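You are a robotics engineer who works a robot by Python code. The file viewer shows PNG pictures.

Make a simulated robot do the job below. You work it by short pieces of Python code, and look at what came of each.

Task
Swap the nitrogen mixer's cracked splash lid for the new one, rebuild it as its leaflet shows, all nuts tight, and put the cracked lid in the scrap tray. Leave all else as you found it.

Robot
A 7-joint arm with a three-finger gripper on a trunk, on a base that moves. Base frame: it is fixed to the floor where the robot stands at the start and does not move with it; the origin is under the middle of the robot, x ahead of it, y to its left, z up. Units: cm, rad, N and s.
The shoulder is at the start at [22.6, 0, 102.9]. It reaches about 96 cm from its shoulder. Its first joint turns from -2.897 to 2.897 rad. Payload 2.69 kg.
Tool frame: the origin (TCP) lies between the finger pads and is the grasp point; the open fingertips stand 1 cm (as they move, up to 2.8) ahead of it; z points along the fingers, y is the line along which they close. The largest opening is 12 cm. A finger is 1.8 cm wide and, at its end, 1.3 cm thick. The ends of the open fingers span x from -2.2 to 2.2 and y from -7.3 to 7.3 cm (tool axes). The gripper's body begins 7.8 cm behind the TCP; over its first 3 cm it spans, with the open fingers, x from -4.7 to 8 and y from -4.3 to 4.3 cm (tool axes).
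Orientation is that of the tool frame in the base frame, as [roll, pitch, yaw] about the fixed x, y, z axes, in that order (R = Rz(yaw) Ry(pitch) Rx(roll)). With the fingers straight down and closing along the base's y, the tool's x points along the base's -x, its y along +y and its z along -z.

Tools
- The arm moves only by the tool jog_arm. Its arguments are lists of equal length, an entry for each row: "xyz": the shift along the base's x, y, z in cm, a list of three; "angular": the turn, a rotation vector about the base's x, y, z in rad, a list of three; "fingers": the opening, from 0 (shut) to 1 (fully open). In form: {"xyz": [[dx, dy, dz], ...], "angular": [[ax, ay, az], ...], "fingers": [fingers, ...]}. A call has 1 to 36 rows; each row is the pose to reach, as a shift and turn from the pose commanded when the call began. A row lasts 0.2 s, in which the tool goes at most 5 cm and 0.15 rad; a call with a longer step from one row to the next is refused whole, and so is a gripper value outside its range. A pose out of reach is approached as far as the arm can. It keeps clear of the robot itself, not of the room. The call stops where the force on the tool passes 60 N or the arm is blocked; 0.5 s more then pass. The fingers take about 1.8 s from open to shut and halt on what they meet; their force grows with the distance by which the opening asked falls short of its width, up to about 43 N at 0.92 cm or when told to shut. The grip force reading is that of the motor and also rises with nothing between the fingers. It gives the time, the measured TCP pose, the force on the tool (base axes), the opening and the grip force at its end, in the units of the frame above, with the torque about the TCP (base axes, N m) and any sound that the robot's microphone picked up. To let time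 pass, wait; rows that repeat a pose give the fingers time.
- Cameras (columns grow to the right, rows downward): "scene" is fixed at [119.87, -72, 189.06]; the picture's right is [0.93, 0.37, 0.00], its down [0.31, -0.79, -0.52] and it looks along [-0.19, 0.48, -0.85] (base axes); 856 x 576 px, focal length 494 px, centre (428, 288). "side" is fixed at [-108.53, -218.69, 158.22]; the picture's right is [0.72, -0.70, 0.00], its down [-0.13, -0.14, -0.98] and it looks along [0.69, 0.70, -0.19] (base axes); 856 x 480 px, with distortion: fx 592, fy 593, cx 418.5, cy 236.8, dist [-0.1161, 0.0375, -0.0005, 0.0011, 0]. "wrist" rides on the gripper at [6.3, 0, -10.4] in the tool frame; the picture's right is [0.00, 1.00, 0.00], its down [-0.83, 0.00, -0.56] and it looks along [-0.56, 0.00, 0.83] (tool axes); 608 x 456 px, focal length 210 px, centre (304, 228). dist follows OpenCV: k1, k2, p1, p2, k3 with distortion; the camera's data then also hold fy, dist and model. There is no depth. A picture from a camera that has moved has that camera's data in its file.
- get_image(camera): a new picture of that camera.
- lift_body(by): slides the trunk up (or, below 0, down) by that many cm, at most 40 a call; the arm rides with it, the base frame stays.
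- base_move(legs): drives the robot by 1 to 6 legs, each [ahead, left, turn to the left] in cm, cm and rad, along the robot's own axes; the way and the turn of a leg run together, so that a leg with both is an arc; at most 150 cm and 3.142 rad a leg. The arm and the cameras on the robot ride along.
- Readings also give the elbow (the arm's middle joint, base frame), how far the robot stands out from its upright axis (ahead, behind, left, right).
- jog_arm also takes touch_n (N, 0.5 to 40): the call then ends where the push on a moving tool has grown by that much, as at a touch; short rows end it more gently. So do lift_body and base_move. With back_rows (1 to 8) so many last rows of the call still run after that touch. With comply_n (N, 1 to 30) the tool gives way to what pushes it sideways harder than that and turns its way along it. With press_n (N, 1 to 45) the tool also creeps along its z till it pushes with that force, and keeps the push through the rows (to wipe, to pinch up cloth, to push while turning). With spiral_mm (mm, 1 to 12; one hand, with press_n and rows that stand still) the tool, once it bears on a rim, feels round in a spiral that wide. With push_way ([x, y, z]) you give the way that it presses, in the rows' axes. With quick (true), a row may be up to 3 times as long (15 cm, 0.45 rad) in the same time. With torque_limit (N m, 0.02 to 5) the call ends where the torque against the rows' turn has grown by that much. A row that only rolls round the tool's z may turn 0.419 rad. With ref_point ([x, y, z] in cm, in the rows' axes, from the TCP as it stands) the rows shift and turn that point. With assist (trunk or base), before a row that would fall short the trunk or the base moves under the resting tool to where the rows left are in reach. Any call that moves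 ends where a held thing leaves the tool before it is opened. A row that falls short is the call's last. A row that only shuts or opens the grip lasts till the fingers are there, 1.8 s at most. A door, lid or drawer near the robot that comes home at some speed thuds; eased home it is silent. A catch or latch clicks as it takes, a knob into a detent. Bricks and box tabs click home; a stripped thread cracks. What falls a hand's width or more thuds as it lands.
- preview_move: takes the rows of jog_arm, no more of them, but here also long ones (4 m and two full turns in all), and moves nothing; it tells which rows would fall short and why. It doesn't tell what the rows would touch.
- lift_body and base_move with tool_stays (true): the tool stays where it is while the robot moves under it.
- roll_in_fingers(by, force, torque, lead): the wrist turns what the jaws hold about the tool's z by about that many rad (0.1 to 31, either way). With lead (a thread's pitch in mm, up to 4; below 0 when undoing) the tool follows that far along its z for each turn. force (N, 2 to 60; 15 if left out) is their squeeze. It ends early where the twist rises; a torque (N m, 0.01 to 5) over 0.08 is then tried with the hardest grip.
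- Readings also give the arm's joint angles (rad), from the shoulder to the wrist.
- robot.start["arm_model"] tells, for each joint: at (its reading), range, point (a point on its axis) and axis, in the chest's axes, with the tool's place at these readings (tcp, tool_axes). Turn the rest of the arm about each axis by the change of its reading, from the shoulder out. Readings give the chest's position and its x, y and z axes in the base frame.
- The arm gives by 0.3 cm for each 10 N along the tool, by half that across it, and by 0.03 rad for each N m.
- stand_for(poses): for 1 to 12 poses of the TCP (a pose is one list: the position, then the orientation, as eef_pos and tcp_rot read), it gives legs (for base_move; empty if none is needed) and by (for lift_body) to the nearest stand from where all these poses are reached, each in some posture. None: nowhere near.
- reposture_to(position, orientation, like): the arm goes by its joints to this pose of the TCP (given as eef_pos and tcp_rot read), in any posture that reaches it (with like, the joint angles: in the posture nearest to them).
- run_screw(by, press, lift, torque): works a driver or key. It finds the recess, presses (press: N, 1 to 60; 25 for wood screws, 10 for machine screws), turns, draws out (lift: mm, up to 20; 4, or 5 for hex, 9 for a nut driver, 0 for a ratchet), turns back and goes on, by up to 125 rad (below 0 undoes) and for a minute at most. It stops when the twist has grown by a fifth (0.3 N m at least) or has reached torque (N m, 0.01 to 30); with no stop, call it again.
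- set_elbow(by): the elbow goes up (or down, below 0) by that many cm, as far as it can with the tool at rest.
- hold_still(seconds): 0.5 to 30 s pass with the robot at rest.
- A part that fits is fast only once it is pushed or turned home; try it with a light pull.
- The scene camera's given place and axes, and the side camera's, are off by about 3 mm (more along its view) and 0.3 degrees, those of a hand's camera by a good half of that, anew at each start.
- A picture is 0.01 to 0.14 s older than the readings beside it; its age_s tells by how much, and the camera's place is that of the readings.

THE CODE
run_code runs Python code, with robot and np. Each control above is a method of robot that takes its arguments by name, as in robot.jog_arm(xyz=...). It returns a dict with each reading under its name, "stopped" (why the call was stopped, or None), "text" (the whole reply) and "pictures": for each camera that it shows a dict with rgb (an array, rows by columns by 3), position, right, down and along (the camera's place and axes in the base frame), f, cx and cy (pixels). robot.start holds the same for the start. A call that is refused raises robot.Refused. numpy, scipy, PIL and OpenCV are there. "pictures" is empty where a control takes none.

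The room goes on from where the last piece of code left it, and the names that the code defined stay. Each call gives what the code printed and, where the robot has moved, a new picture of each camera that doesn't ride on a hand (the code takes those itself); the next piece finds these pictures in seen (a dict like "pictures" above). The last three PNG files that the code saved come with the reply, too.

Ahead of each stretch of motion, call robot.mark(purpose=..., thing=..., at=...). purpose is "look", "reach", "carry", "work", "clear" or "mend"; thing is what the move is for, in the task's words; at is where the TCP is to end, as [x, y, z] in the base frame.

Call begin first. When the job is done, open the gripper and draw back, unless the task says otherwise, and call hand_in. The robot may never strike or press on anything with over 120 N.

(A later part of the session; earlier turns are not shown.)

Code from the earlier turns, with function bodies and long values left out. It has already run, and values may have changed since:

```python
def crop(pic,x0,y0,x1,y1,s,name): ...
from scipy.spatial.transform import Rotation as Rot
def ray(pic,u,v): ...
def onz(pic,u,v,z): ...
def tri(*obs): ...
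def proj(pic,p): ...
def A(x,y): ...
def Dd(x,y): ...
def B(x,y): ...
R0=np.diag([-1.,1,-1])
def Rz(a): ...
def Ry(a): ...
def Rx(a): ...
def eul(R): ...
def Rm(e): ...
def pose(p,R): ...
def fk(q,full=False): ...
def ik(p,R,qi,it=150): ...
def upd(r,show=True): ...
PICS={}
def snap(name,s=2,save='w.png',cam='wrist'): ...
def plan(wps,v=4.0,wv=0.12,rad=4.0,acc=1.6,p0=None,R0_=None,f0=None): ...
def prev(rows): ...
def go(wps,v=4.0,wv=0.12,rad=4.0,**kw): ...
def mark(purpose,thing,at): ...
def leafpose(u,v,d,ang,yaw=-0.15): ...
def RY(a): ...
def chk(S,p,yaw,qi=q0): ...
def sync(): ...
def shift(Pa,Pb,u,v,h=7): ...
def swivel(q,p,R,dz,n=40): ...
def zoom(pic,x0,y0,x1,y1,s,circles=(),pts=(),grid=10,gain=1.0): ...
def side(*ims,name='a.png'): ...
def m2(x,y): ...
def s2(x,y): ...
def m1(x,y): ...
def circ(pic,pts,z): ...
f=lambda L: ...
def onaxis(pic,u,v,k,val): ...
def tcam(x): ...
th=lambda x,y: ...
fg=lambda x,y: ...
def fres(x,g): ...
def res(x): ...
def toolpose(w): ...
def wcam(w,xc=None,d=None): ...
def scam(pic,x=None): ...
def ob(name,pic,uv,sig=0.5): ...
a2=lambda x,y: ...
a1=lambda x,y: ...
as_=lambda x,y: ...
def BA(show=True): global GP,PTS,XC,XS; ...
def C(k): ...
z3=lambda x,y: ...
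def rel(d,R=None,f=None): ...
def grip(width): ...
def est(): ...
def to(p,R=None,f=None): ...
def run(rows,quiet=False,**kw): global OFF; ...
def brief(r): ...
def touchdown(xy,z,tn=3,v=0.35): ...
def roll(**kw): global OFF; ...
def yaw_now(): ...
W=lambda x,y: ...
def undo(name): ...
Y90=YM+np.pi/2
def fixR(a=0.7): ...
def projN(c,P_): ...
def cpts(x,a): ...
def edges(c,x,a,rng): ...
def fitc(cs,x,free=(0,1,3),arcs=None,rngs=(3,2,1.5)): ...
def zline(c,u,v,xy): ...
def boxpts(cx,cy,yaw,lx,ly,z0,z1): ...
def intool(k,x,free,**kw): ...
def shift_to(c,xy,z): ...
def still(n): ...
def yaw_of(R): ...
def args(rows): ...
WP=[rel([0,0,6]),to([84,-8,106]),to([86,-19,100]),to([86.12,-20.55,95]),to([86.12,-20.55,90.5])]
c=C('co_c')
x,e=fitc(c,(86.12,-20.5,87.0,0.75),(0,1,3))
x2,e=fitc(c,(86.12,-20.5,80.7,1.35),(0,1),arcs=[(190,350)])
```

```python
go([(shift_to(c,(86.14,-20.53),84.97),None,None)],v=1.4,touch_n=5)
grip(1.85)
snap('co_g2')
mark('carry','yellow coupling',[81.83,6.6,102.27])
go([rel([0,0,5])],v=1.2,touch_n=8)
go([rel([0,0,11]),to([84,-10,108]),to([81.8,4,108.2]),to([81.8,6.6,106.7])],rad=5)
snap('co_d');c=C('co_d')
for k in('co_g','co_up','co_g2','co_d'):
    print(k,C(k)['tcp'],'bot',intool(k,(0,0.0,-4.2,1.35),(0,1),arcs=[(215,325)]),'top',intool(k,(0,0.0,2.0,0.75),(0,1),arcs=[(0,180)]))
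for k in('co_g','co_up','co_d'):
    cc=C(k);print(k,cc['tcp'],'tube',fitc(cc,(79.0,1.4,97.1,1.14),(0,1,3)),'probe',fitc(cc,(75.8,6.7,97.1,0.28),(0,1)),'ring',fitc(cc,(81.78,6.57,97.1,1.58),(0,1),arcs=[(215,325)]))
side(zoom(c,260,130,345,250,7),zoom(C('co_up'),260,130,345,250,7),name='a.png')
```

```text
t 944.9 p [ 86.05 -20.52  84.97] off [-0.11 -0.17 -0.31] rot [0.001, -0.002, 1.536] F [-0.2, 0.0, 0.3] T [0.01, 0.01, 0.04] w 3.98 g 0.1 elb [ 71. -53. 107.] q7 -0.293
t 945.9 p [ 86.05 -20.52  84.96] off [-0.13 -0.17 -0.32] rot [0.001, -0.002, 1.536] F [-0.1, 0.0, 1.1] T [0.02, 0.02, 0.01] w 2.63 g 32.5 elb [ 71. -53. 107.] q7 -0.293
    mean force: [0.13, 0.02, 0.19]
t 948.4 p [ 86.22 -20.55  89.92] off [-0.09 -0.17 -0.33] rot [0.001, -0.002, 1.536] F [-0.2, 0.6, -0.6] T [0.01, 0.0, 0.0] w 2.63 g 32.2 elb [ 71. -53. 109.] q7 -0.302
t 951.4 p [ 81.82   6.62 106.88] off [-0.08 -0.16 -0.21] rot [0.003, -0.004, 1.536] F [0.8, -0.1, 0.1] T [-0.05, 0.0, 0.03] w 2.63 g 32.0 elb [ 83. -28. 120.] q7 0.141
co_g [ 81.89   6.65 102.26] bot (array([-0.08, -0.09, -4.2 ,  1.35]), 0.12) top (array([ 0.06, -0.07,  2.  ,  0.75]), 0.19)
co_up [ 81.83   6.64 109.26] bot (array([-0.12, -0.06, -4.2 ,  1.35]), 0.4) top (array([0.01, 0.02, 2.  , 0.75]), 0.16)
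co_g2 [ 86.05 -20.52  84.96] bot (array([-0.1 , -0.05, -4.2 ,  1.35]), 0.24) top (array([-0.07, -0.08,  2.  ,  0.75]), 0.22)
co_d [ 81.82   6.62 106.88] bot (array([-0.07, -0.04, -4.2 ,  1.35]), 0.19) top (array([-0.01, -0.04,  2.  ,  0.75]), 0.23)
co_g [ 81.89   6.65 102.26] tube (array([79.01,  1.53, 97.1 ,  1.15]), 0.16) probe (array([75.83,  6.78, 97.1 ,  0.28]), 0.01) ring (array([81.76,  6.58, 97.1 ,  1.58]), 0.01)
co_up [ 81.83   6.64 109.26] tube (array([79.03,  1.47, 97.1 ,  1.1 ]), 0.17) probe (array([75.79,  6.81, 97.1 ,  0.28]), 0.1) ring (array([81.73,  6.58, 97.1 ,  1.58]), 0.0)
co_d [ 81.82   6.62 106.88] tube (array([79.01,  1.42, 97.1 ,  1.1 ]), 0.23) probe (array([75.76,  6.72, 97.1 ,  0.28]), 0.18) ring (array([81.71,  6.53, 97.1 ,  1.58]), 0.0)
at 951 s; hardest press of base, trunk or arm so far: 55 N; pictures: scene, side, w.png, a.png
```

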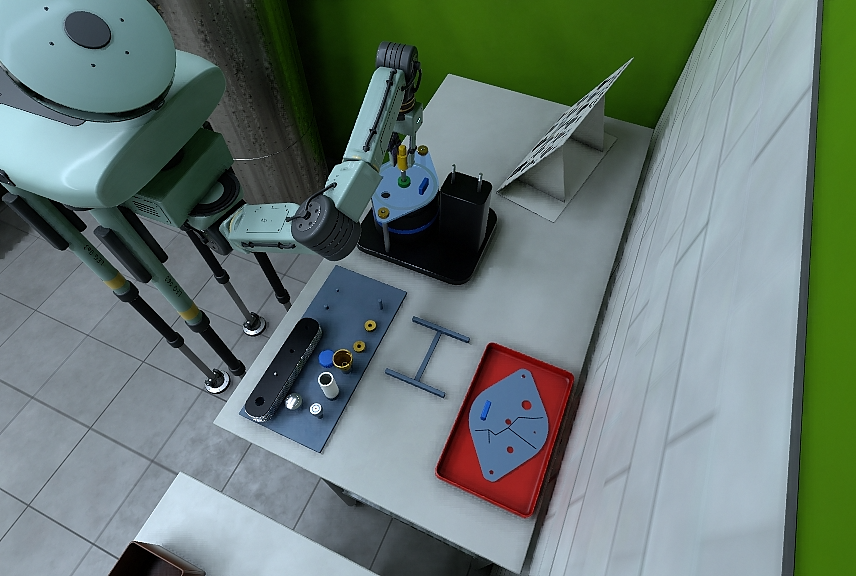

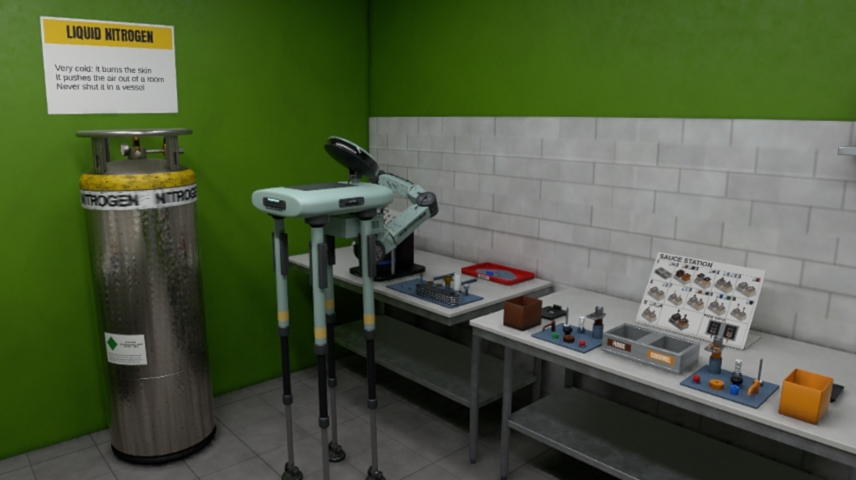

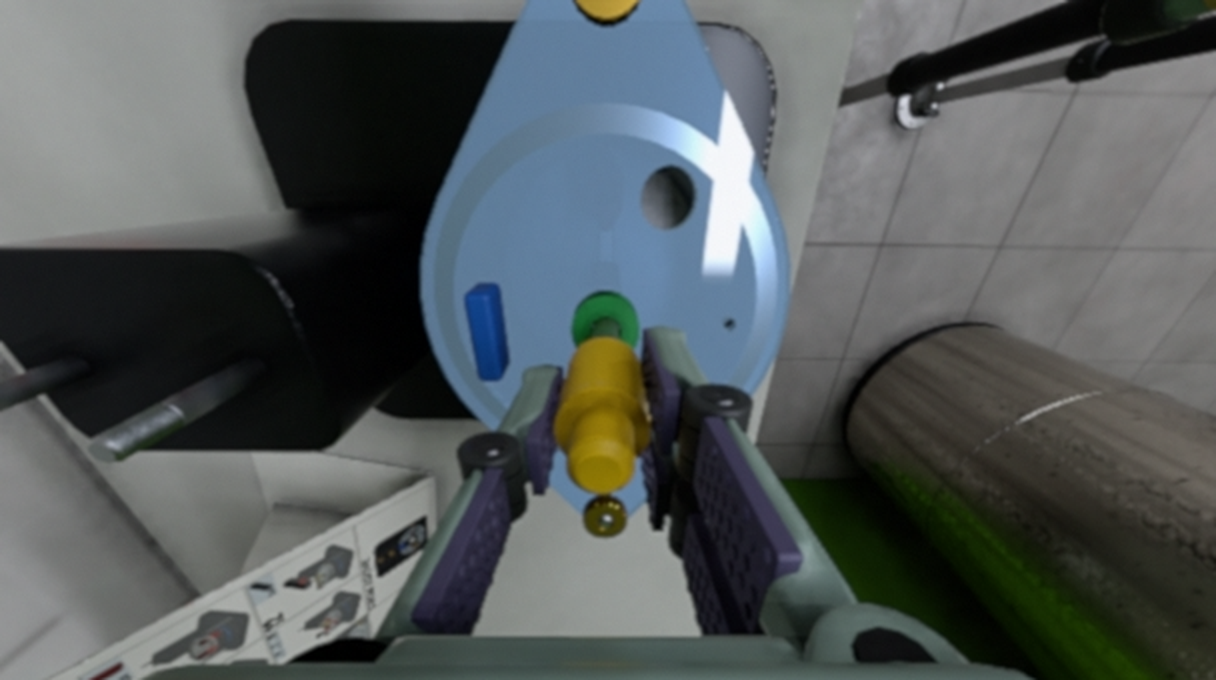

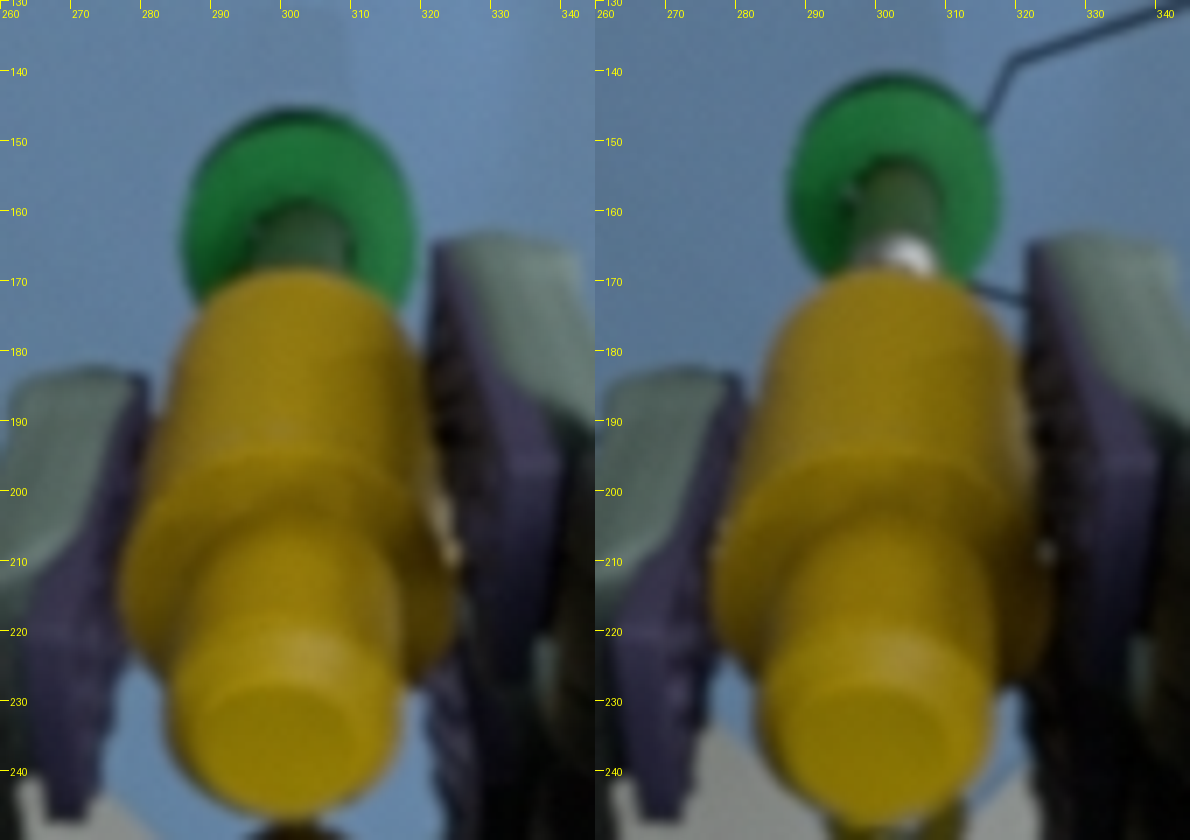

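```python
r=go([rel([-0.03,-0.05,-0.4]),rel([-0.03,-0.05,-5.0])],v=0.4,rad=0.2,touch_n=4)
snap('co_e')
```

```text
t 954.8 p [ 81.78   6.6  102.36] off [-0.08 -0.16 -0.21] rot [0.001, -0.002, 1.536] F [0.2, 0.3, 0.0] T [0.01, -0.01, -0.01] w 2.63 g 32.3 elb [ 83. -29. 118.] q7 0.166
    stopped in row 14: the force on the tool changed by as much as was asked; the commanded pose now lies on the row's line, as far along as the tool got
at 955 s; hardest press of base, trunk or arm so far: 55 N; pictures: scene, side, w.png
```

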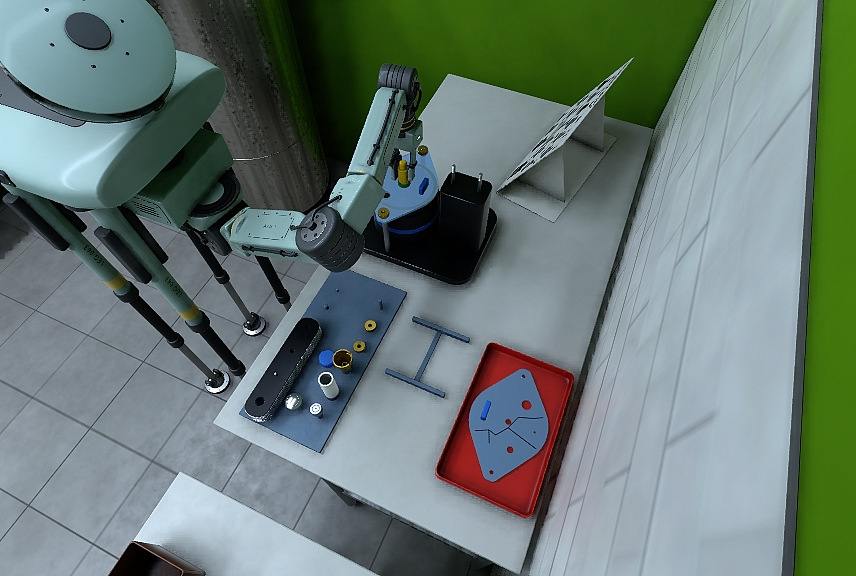

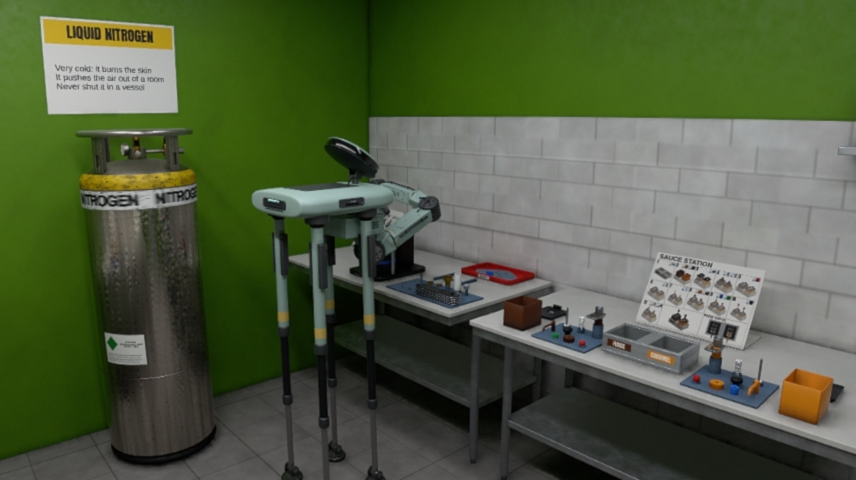

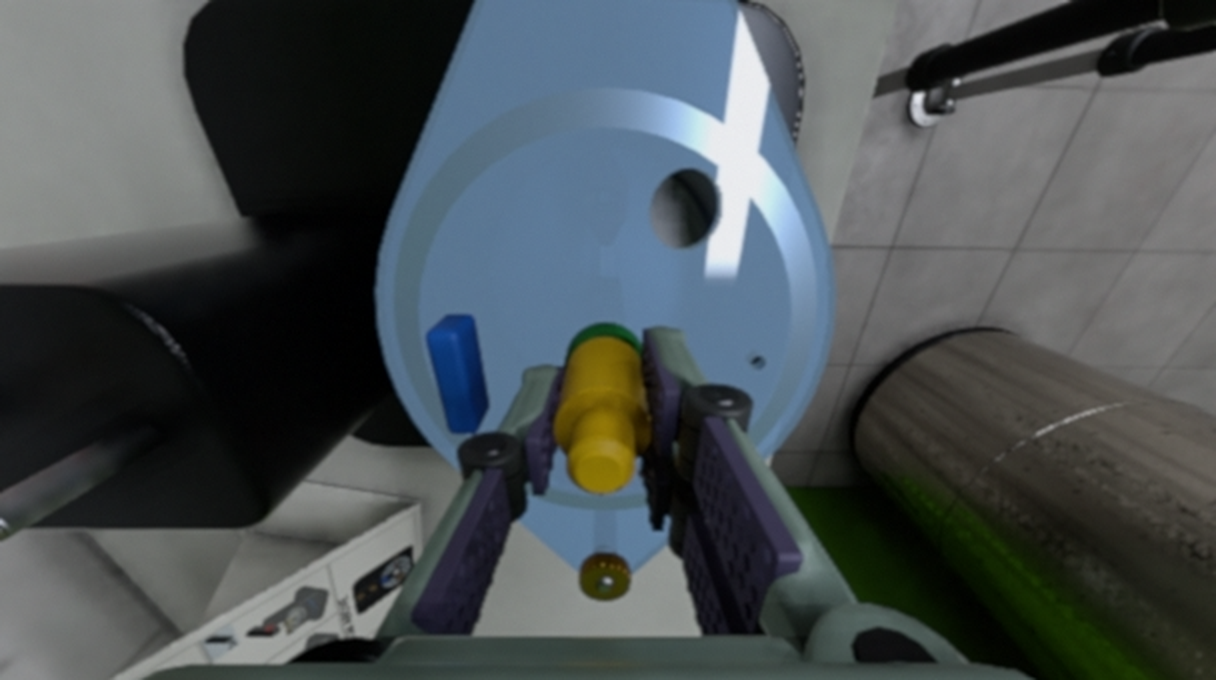

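```python
mark('clear','yellow coupling',[81.8,6.6,108.3])
grip(3.7)
mark('reach','probe',[84.95,-50.45,87.17])
WP=[rel([0,0,6.5]),to([82.5,-10,108]),to([84.5,-40,100],None,3.4/12),to([84.95,-50.45,96]),to([84.95,-50.45,91])]
go(WP,rad=3.5)
snap('pr_c');c=C('pr_c')
for k in('pr_a','pr_g','pr_up','pr_b','pr_p'): print(k,C(k)['tcp'])
x,e=fitc(c,(84.95,-50.45,86.2,1.27),(0,1,3),arcs=[(-10,190)]);print(x,e)
side(zoom(c,260,130,345,230,6,circles=[x]),zoom(C('pr_p'),260,130,345,230,6),zoom(C('pr_up'),260,130,345,230,6),name='a.png')
```

```text
t 955.3 p [ 81.78   6.6  102.36] off [-0.08 -0.15 -0.21] rot [0.001, -0.002, 1.536] F [-0.2, 0.3, 0.4] T [0.03, -0.02, 0.02] w 3.63 g 0.1 elb [ 83. -29. 118.] q7 0.166
    mean force: [0.01, 0.04, 0.09]
t 959.8 p [ 85.04 -50.64  90.81] off [-0.01 -0.28 -0.34] rot [0.006, -0.0, 1.536] F [0.8, 0.6, 0.4] T [-0.02, -0.01, -0.01] w 3.44 g 0.2 elb [ 50. -59. 108.] q7 -1.192
pr_a [ 75.74   6.76 103.08]
pr_g [75.69  6.65 99.88]
pr_up [ 75.83   6.7  109.01]
pr_b [ 85.01 -50.72  93.33]
pr_p [ 84.93 -50.4   87.17]
[ 84.97 -50.59  86.2    1.08] 0.05
at 960 s; hardest press of base, trunk or arm so far: 55 N; pictures: scene, side, w.png, a.png
```

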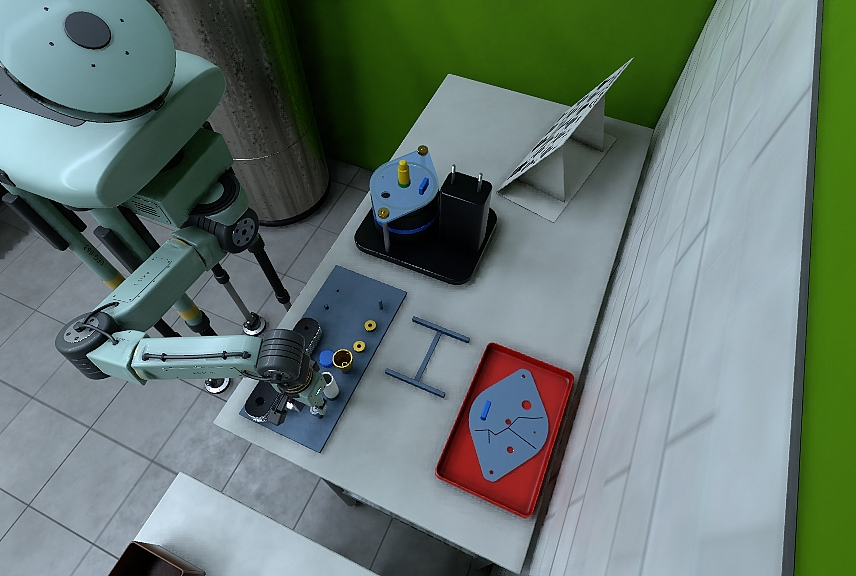

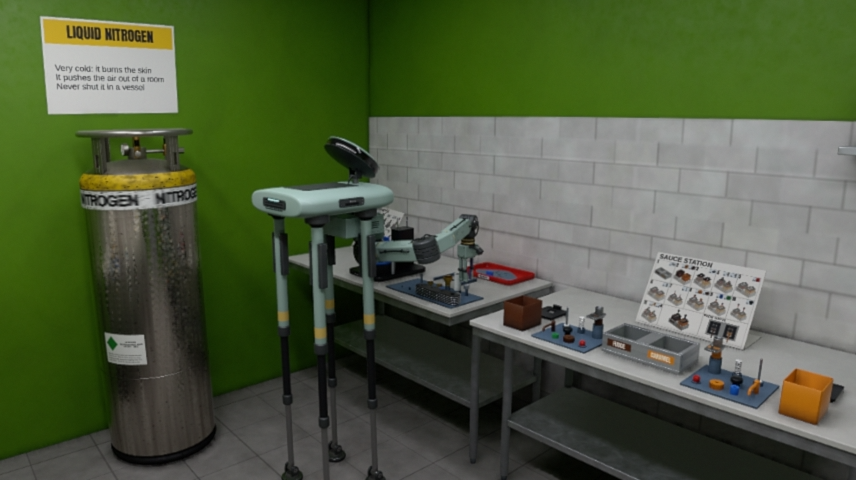

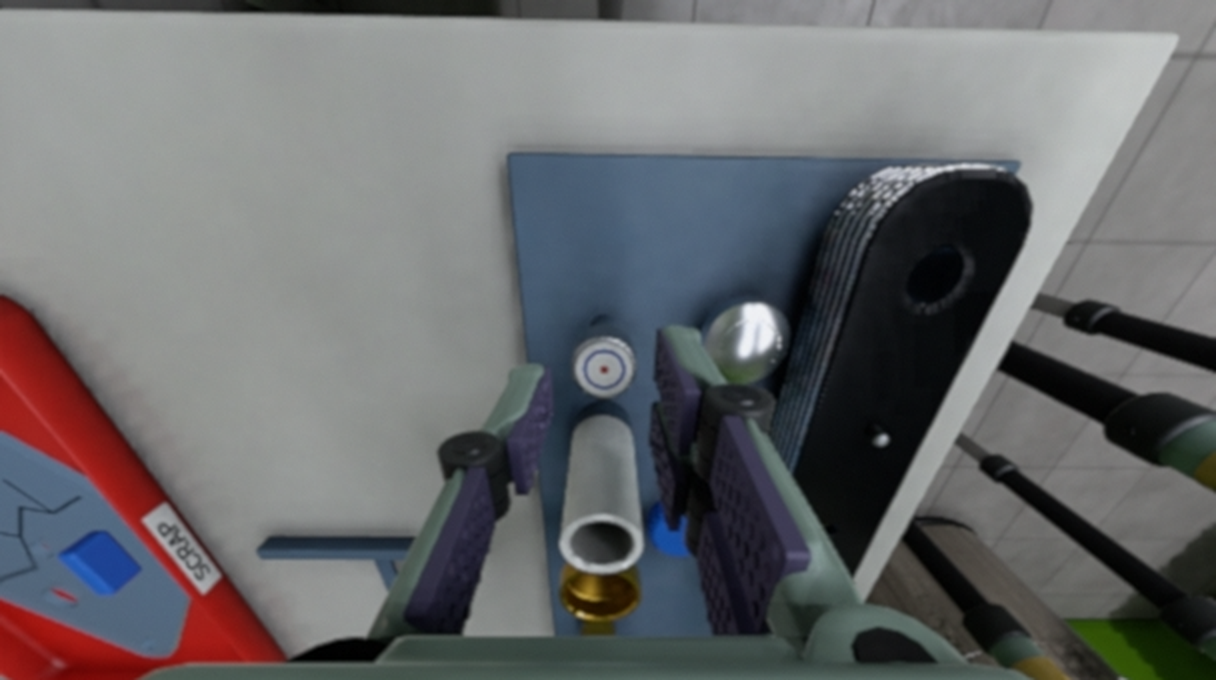

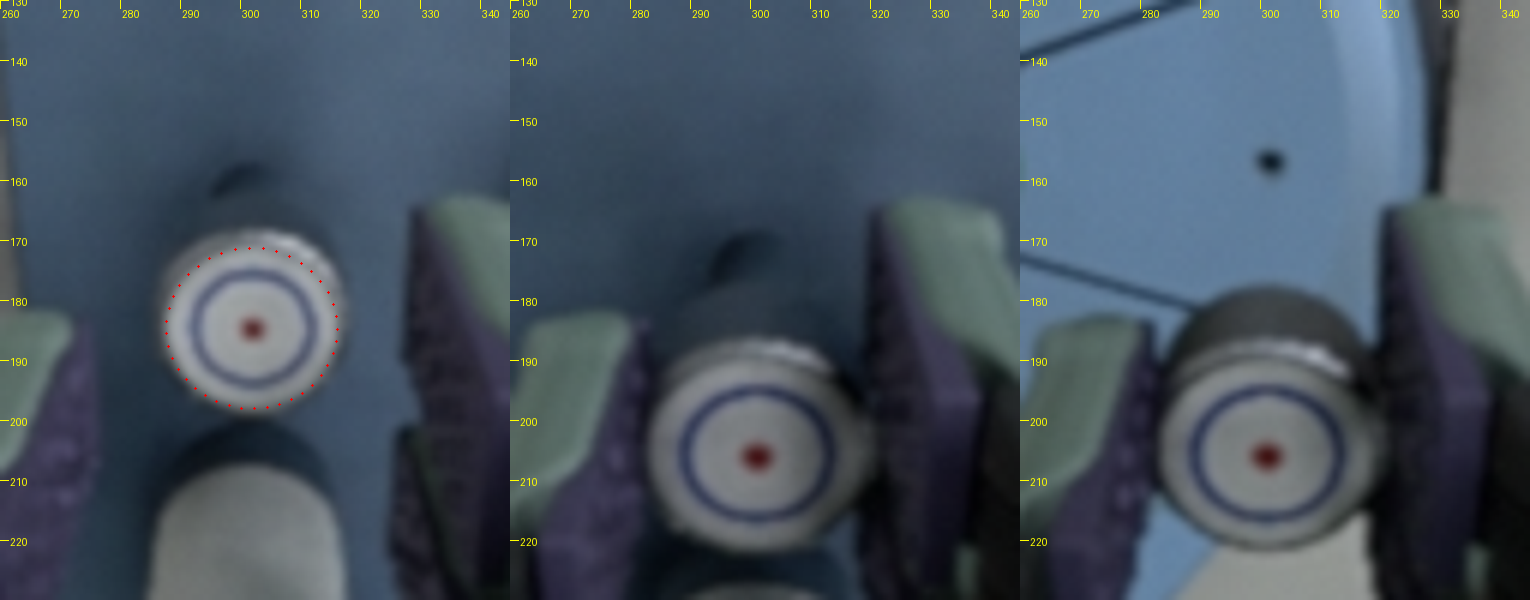

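```python
def dot(k,u,v,r=4):
    im=PICS[k]['rgb'].astype(float);u0,v0=int(round(u)),int(round(v))
    w=im[v0-r:v0+r+1,u0-r:u0+r+1];s=np.clip(np.median(w[...,1])-w[...,1]-8,0,None)
    yy,xx=np.mgrid[v0-r:v0+r+1,u0-r:u0+r+1];return (s*xx).sum()/s.sum()+0.5,(s*yy).sum()/s.sum()+0.5
cp=C('pr_p');d0=dot('pr_p',301,206);d1=dot('pr_c',302,184.5);print(d0,d1,dot('pr_up',301,206),dot('pr_g',301,206))
print(fitc(cp,(84.93,-50.4,86.3,0.85),(0,1,3)),fitc(c,(84.97,-50.55,86.3,0.85),(0,1,3)))
o=onz(cp,*d0,86.3)-cp['tcp'];t=onz(c,*d1,86.3)-o;print(o,t)
fixR(0.7)
go([(shift_to(c,t[:2],87.2),None,None)],v=1.2,touch_n=5)
grip(1.65)
snap('pr_g2');print(dot('pr_g2',301,206))
side(zoom(C('pr_g2'),260,130,345,230,6),zoom(C('pr_p'),260,130,345,230,6),name='a.png')
```

```text
(np.float64(301.3537590113285), np.float64(206.20854788877446)) (np.float64(302.2427912341407), np.float64(184.90369088811997)) (np.float64(301.27061855670104), np.float64(206.1056701030928)) (np.float64(301.2238454288407), np.float64(206.1211121583412))
(array([ 85.12, -50.48,  86.3 ,   0.87]), 0.25) (array([ 84.93, -50.4 ,  86.3 ,   0.89]), 0.27)
[-0.04 -0.17 -0.87] [ 84.99 -50.49  87.17]
t 961.8 p [ 84.9  -50.33  87.22] off [-0.04 -0.25 -0.36] rot [0.006, -0.0, 1.536] F [-0.8, -0.6, -0.1] T [0.01, 0.0, 0.03] w 3.44 g 0.0 elb [ 50. -60. 107.] q7 -1.18
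t 962.7 p [ 84.91 -50.33  87.22] off [-0.05 -0.22 -0.36] rot [0.006, -0.0, 1.536] F [0.5, -0.3, 0.3] T [-0.02, 0.02, 0.02] w 2.52 g 36.4 elb [ 50. -60. 107.] q7 -1.18
    mean force: [0.32, -0.23, 0.13]
(np.float64(301.1173285198556), np.float64(203.25451263537906))
at 963 s; hardest press of base, trunk or arm so far: 55 N; pictures: scene, side, w.png, a.png
```

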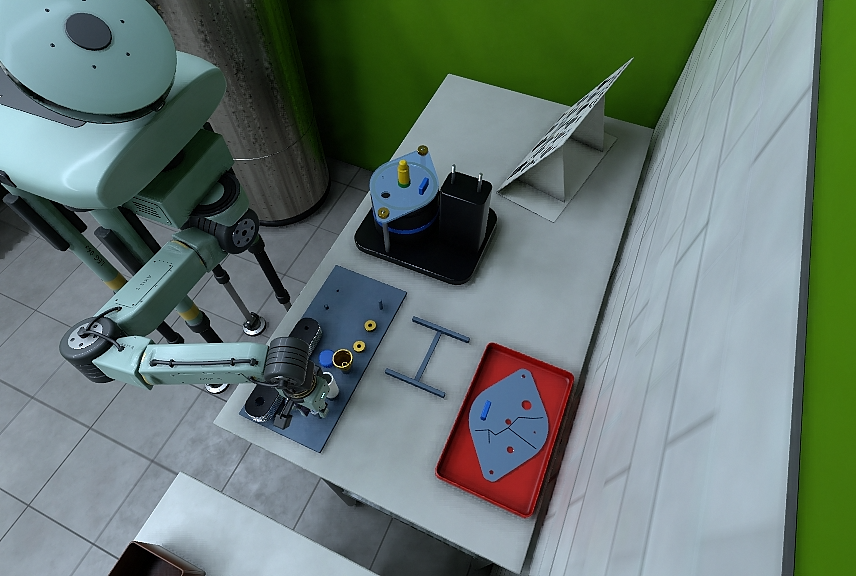

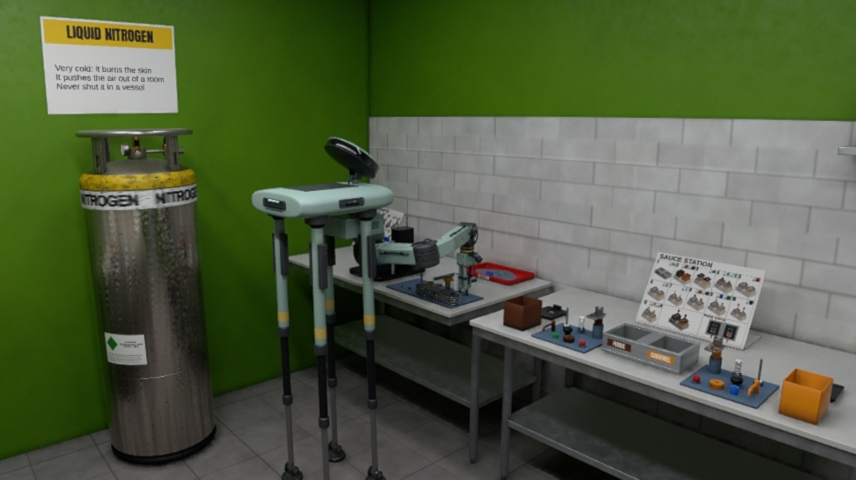

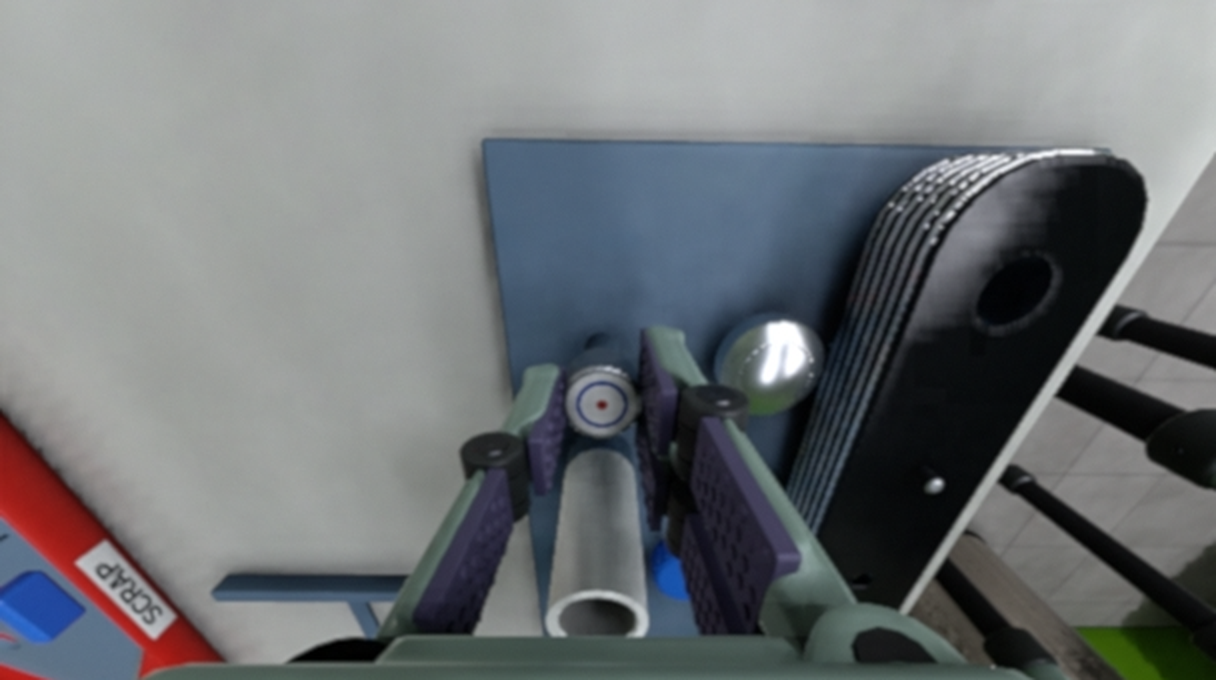

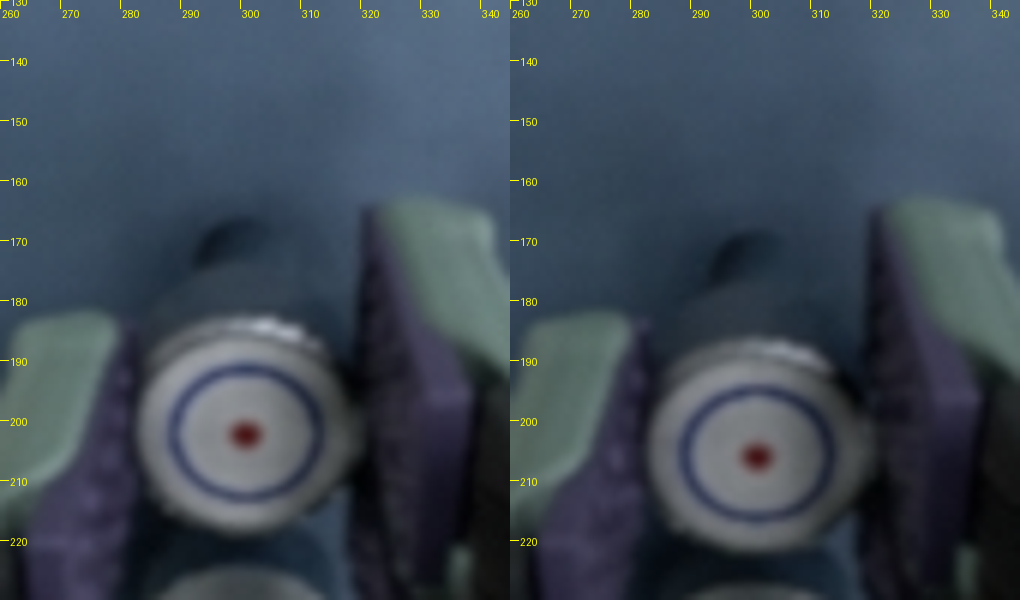

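```python
mark('carry','probe',[75.75,6.9,99.9])
go([rel([0,0,4])],v=1.2,touch_n=8)
WP=[rel([0,0,8]),to([81,-32,104],RY(Y90)),to([76,-8,107]),to([75.75,5,107]),to([75.75,6.9,105.2])]
rows=plan(WP,rad=5);prev(rows);run(rows)
snap('pr_d');c=C('pr_d')
print(dot('pr_d',301,202.5))
h=fitc(c,(75.76,6.72,97.1,0.28),(0,1));print(h,fitc(c,(79.0,1.4,97.1,1.14),(0,1,3)))
SC=scam(robot.get_image(camera='scene')['pictures']['scene'])
side(zoom(c,260,130,345,230,7,circles=[h[0]]),zoom(C('pr_up'),260,130,345,230,7),zoom(SC,360,130,410,200,9),name='a.png')
```

```text
t 964.9 p [ 85.01 -50.34  91.33] off [-0.02 -0.21 -0.33] rot [0.006, -0.0, 1.536] F [-0.5, 0.7, -1.1] T [-0.03, 0.01, -0.02] w 2.52 g 36.5 elb [ 50. -59. 108.] q7 -1.185
20 every row is in reach
t 969.3 p [ 75.68   6.87 105.46] off [-0.07 -0.23 -0.15] rot [0.001, -0.0, 1.538] F [-1.0, 0.2, -0.4] T [0.01, -0.04, 0.0] w 2.52 g 35.6 elb [ 83. -27. 119.] q7 0.339
(np.float64(301.0299657534247), np.float64(202.6455479452055))
(array([75.7 ,  6.77, 97.1 ,  0.28]), 0.04) (array([78.78,  1.48, 97.1 ,  1.07]), 0.23)
at 969 s; hardest press of base, trunk or arm so far: 55 N; pictures: scene, side, w.png, a.png
```

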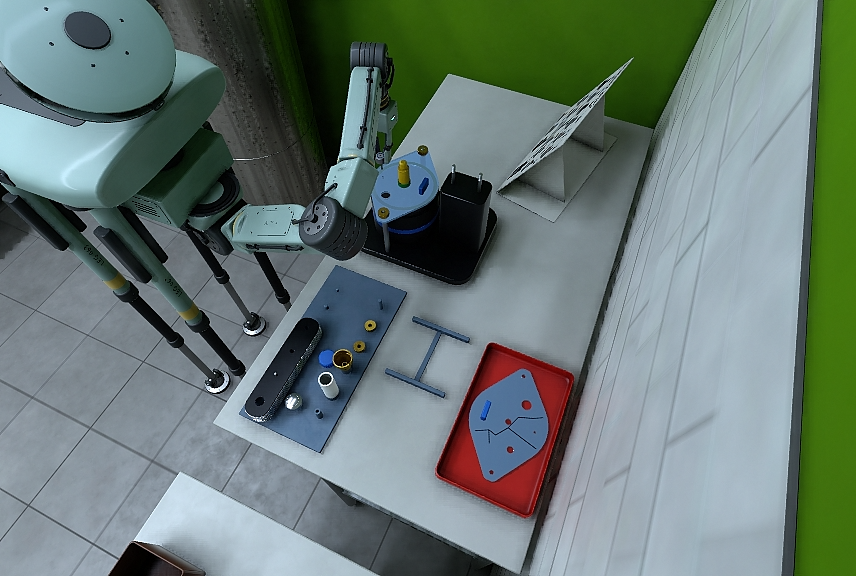

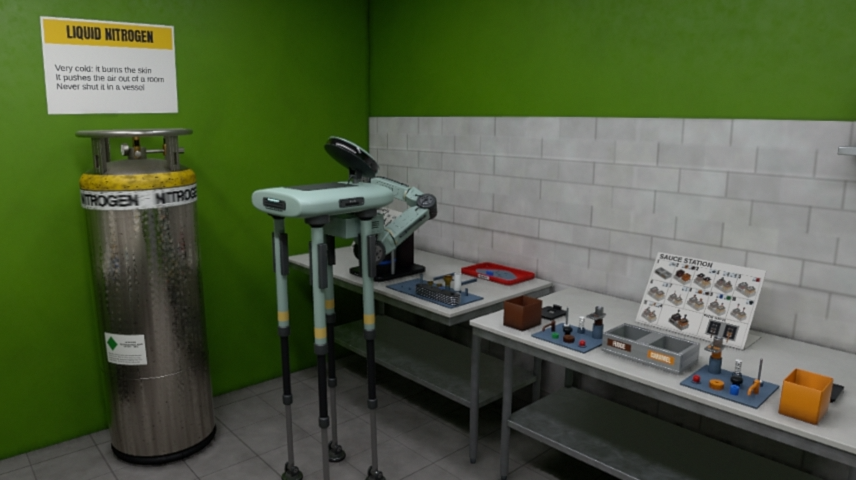

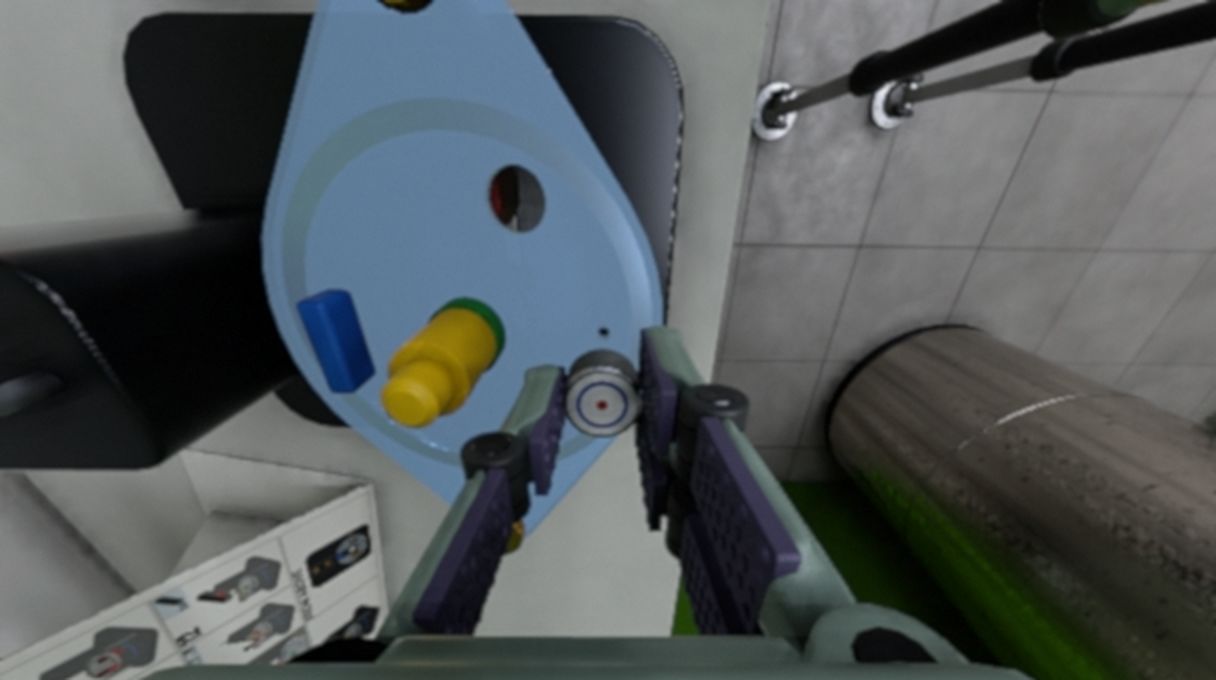

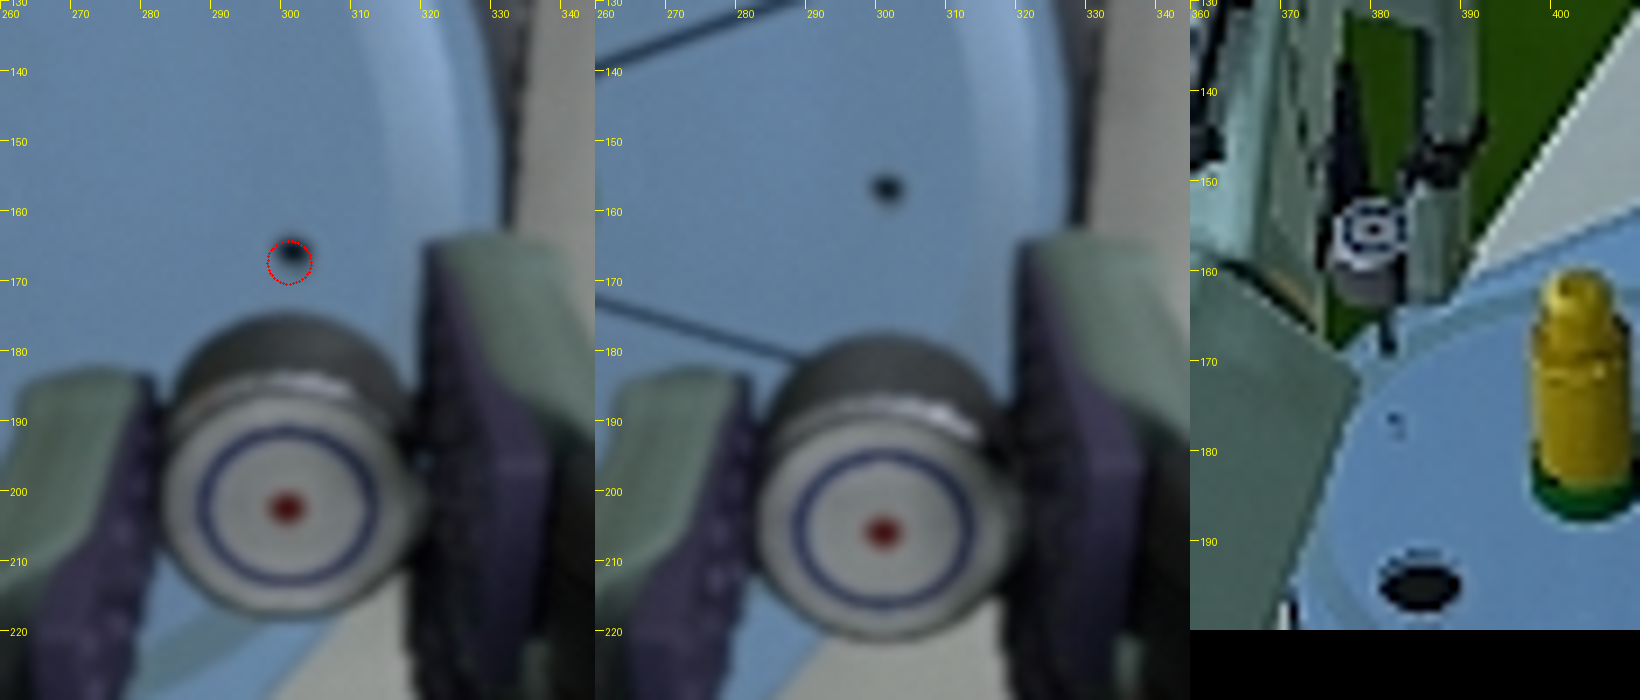

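```python
def dark(k,u,v,r=4):
    im=PICS[k]['rgb'].astype(float).sum(2);u0,v0=int(round(u)),int(round(v))
    w=im[v0-r:v0+r+1,u0-r:u0+r+1];s=np.clip(np.percentile(w,80)-w-90,0,None)
    yy,xx=np.mgrid[v0-r:v0+r+1,u0-r:u0+r+1];return (s*xx).sum()/s.sum()+0.5,(s*yy).sum()/s.sum()+0.5
out={}
for k,uv in(('pr_up',(301.5,156.5)),('pr_d',(301.5,165.5)),('pr_g',None),('pr_a',None)):
    cc=C(k);tb=fitc(cc,(78.9,1.45,97.1,1.12),(0,1),rngs=(3,2,1.5))[0];rg=fitc(cc,(81.75,6.57,97.1,1.58),(0,1),arcs=[(170,300)])[0]
    hh=onz(cc,*dark(k,*uv),96.8) if uv else None
    print(k,cc['tcp'],'tube',tb[:2],'ring',rg[:2],'hole',hh,Rot.from_matrix(cc['R']@R0.T).as_rotvec().round(3).tolist())
for k in('pr_g','pr_up','pr_d'): print(k,intool(k,(0,-0.2,-2.8,1.2),(0,1),arcs=[(215,325)]))
cb=C('pr_b');cp=C('pr_p')
print('tip',zline(SC,382.2,169.3,(75.68,6.6)),'hole',onz(SC,383,176.5,97.1),onz(SC,383.5,178,96.5))
```

```text
pr_up [ 75.83   6.7  109.01] tube [78.92  1.43] ring [81.82  6.56] hole [75.81  6.75 96.8 ] [0.005, 0.0, 1.535]
pr_d [ 75.68   6.87 105.46] tube [78.85  1.5 ] ring [81.67  6.57] hole [75.65  6.73 96.8 ] [0.002, -0.001, 1.537]
pr_g [75.69  6.65 99.88] tube [78.81  1.47] ring [81.6  6.5] hole None [0.004, -0.001, 1.535]
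pr_a [ 75.74   6.76 103.08] tube [78.88  1.53] ring [81.67  6.55] hole None [0.004, -0.0, 1.535]
pr_g (array([-0.02, -0.03, -2.8 ,  1.2 ]), 0.02)
pr_up (array([-0.02, -0.05, -2.8 ,  1.2 ]), 0.01)
pr_d (array([-0.02, -0.24, -2.8 ,  1.2 ]), 0.01)
tip [75.88  6.71 99.45] hole [75.96  6.56 97.1 ] [76.    6.65 96.5 ]
at 969 s; hardest press of base, trunk or arm so far: 55 N; pictures: none, as the robot has not moved
```

```python
r=go([rel([0.0,0.03,-0.4]),rel([0.0,0.03,-5.9])],v=0.35,rad=0.2,touch_n=3)
snap('pr_e')
```

```text
t 971.8 p [ 75.69   6.94 102.97] off [-0.07 -0.23 -0.15] rot [0.001, -0.0, 1.538] F [-0.2, -1.1, -0.7] T [-0.06, 0.01, -0.01] w 2.52 g 35.8 elb [ 84. -27. 117.] q7 0.354
    stopped in row 10: the force on the tool changed by as much as was asked; the commanded pose now lies on the row's line, as far along as the tool got
at 972 s; hardest press of base, trunk or arm so far: 55 N; pictures: scene, side, w.png
```

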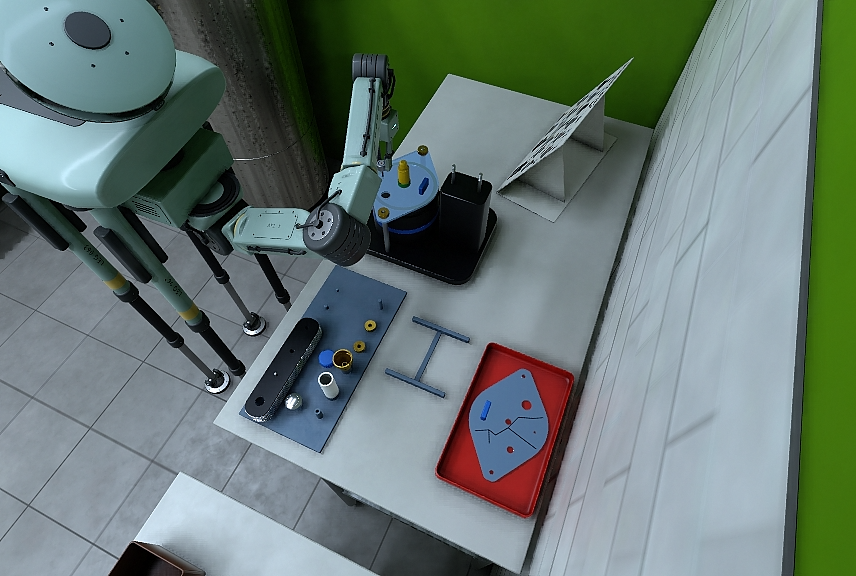

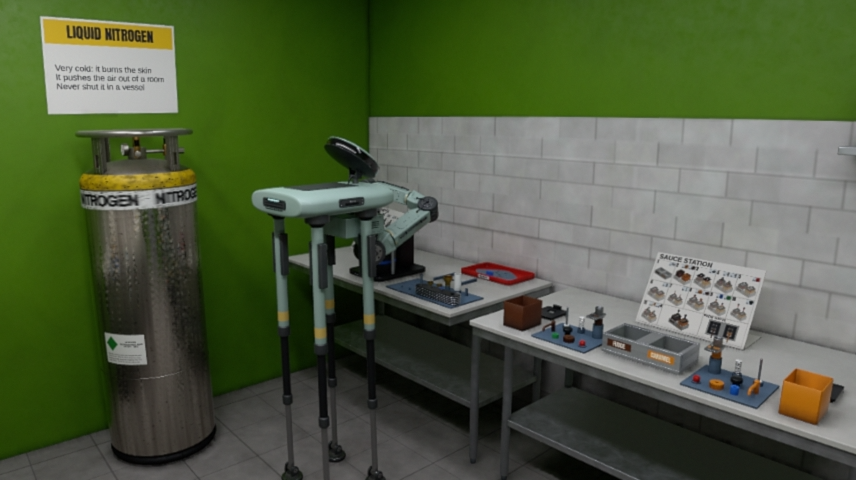

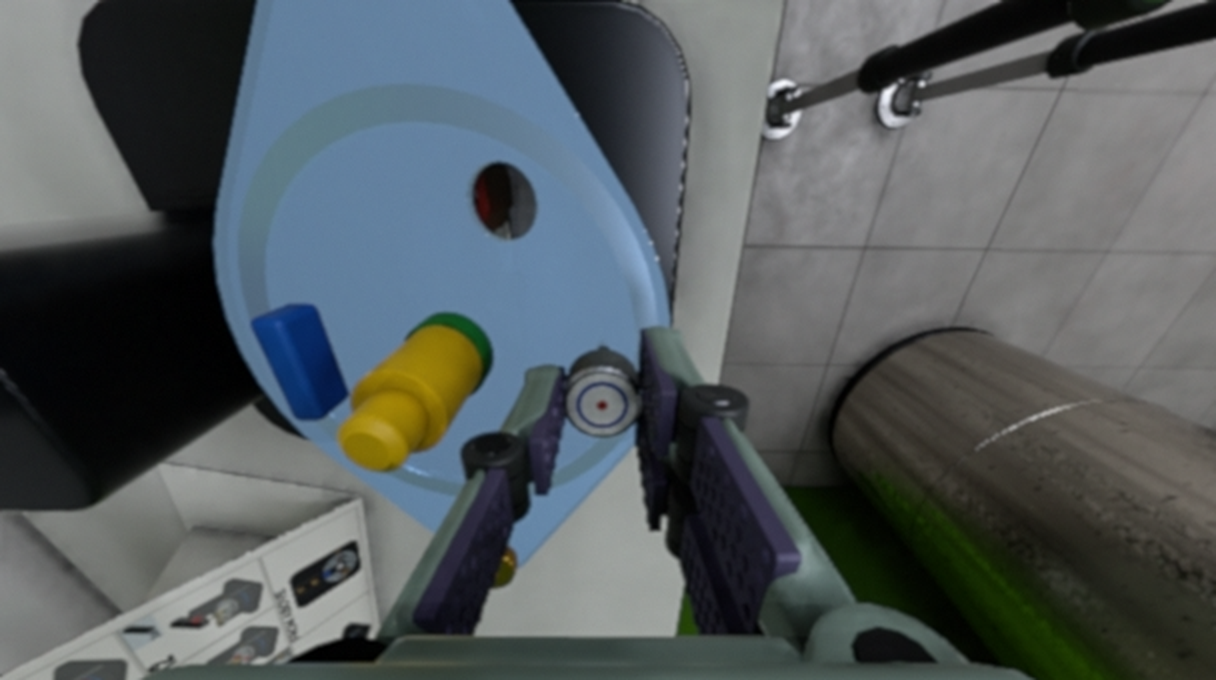

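```python
for k in('pr_d','pr_e'):
    cc=C(k);tb=fitc(cc,(78.9,1.45,97.1,1.12),(0,1),rngs=(3,2,1.5))[0];rg=fitc(cc,(81.75,6.57,97.1,1.58),(0,1),arcs=[(170,300)])[0]
    print(k,cc['tcp'],'tube',tb[:2],'ring',rg[:2],dot(k,301,202.5))
c=C('pr_e')
SC=scam(robot.get_image(camera='scene')['pictures']['scene'])
side(zoom(c,285,160,320,195,20,circles=[(75.65,6.73,97.1,0.28)],grid=5),zoom(C('pr_d'),285,152,320,187,20,circles=[(75.65,6.73,97.1,0.28),(75.65,6.73,96.5,0.28)],grid=5),zoom(SC,370,155,395,190,20,grid=5),name='a.png')
```

```text
pr_d [ 75.68   6.87 105.46] tube [78.85  1.5 ] ring [81.67  6.57] (np.float64(301.0299657534247), np.float64(202.6455479452055))
pr_e [ 75.69   6.94 102.97] tube [78.83  1.51] ring [81.65  6.57] (np.float64(301.06669572798603), np.float64(202.78160418483))
at 972 s; hardest press of base, trunk or arm so far: 55 N; pictures: a.png
```

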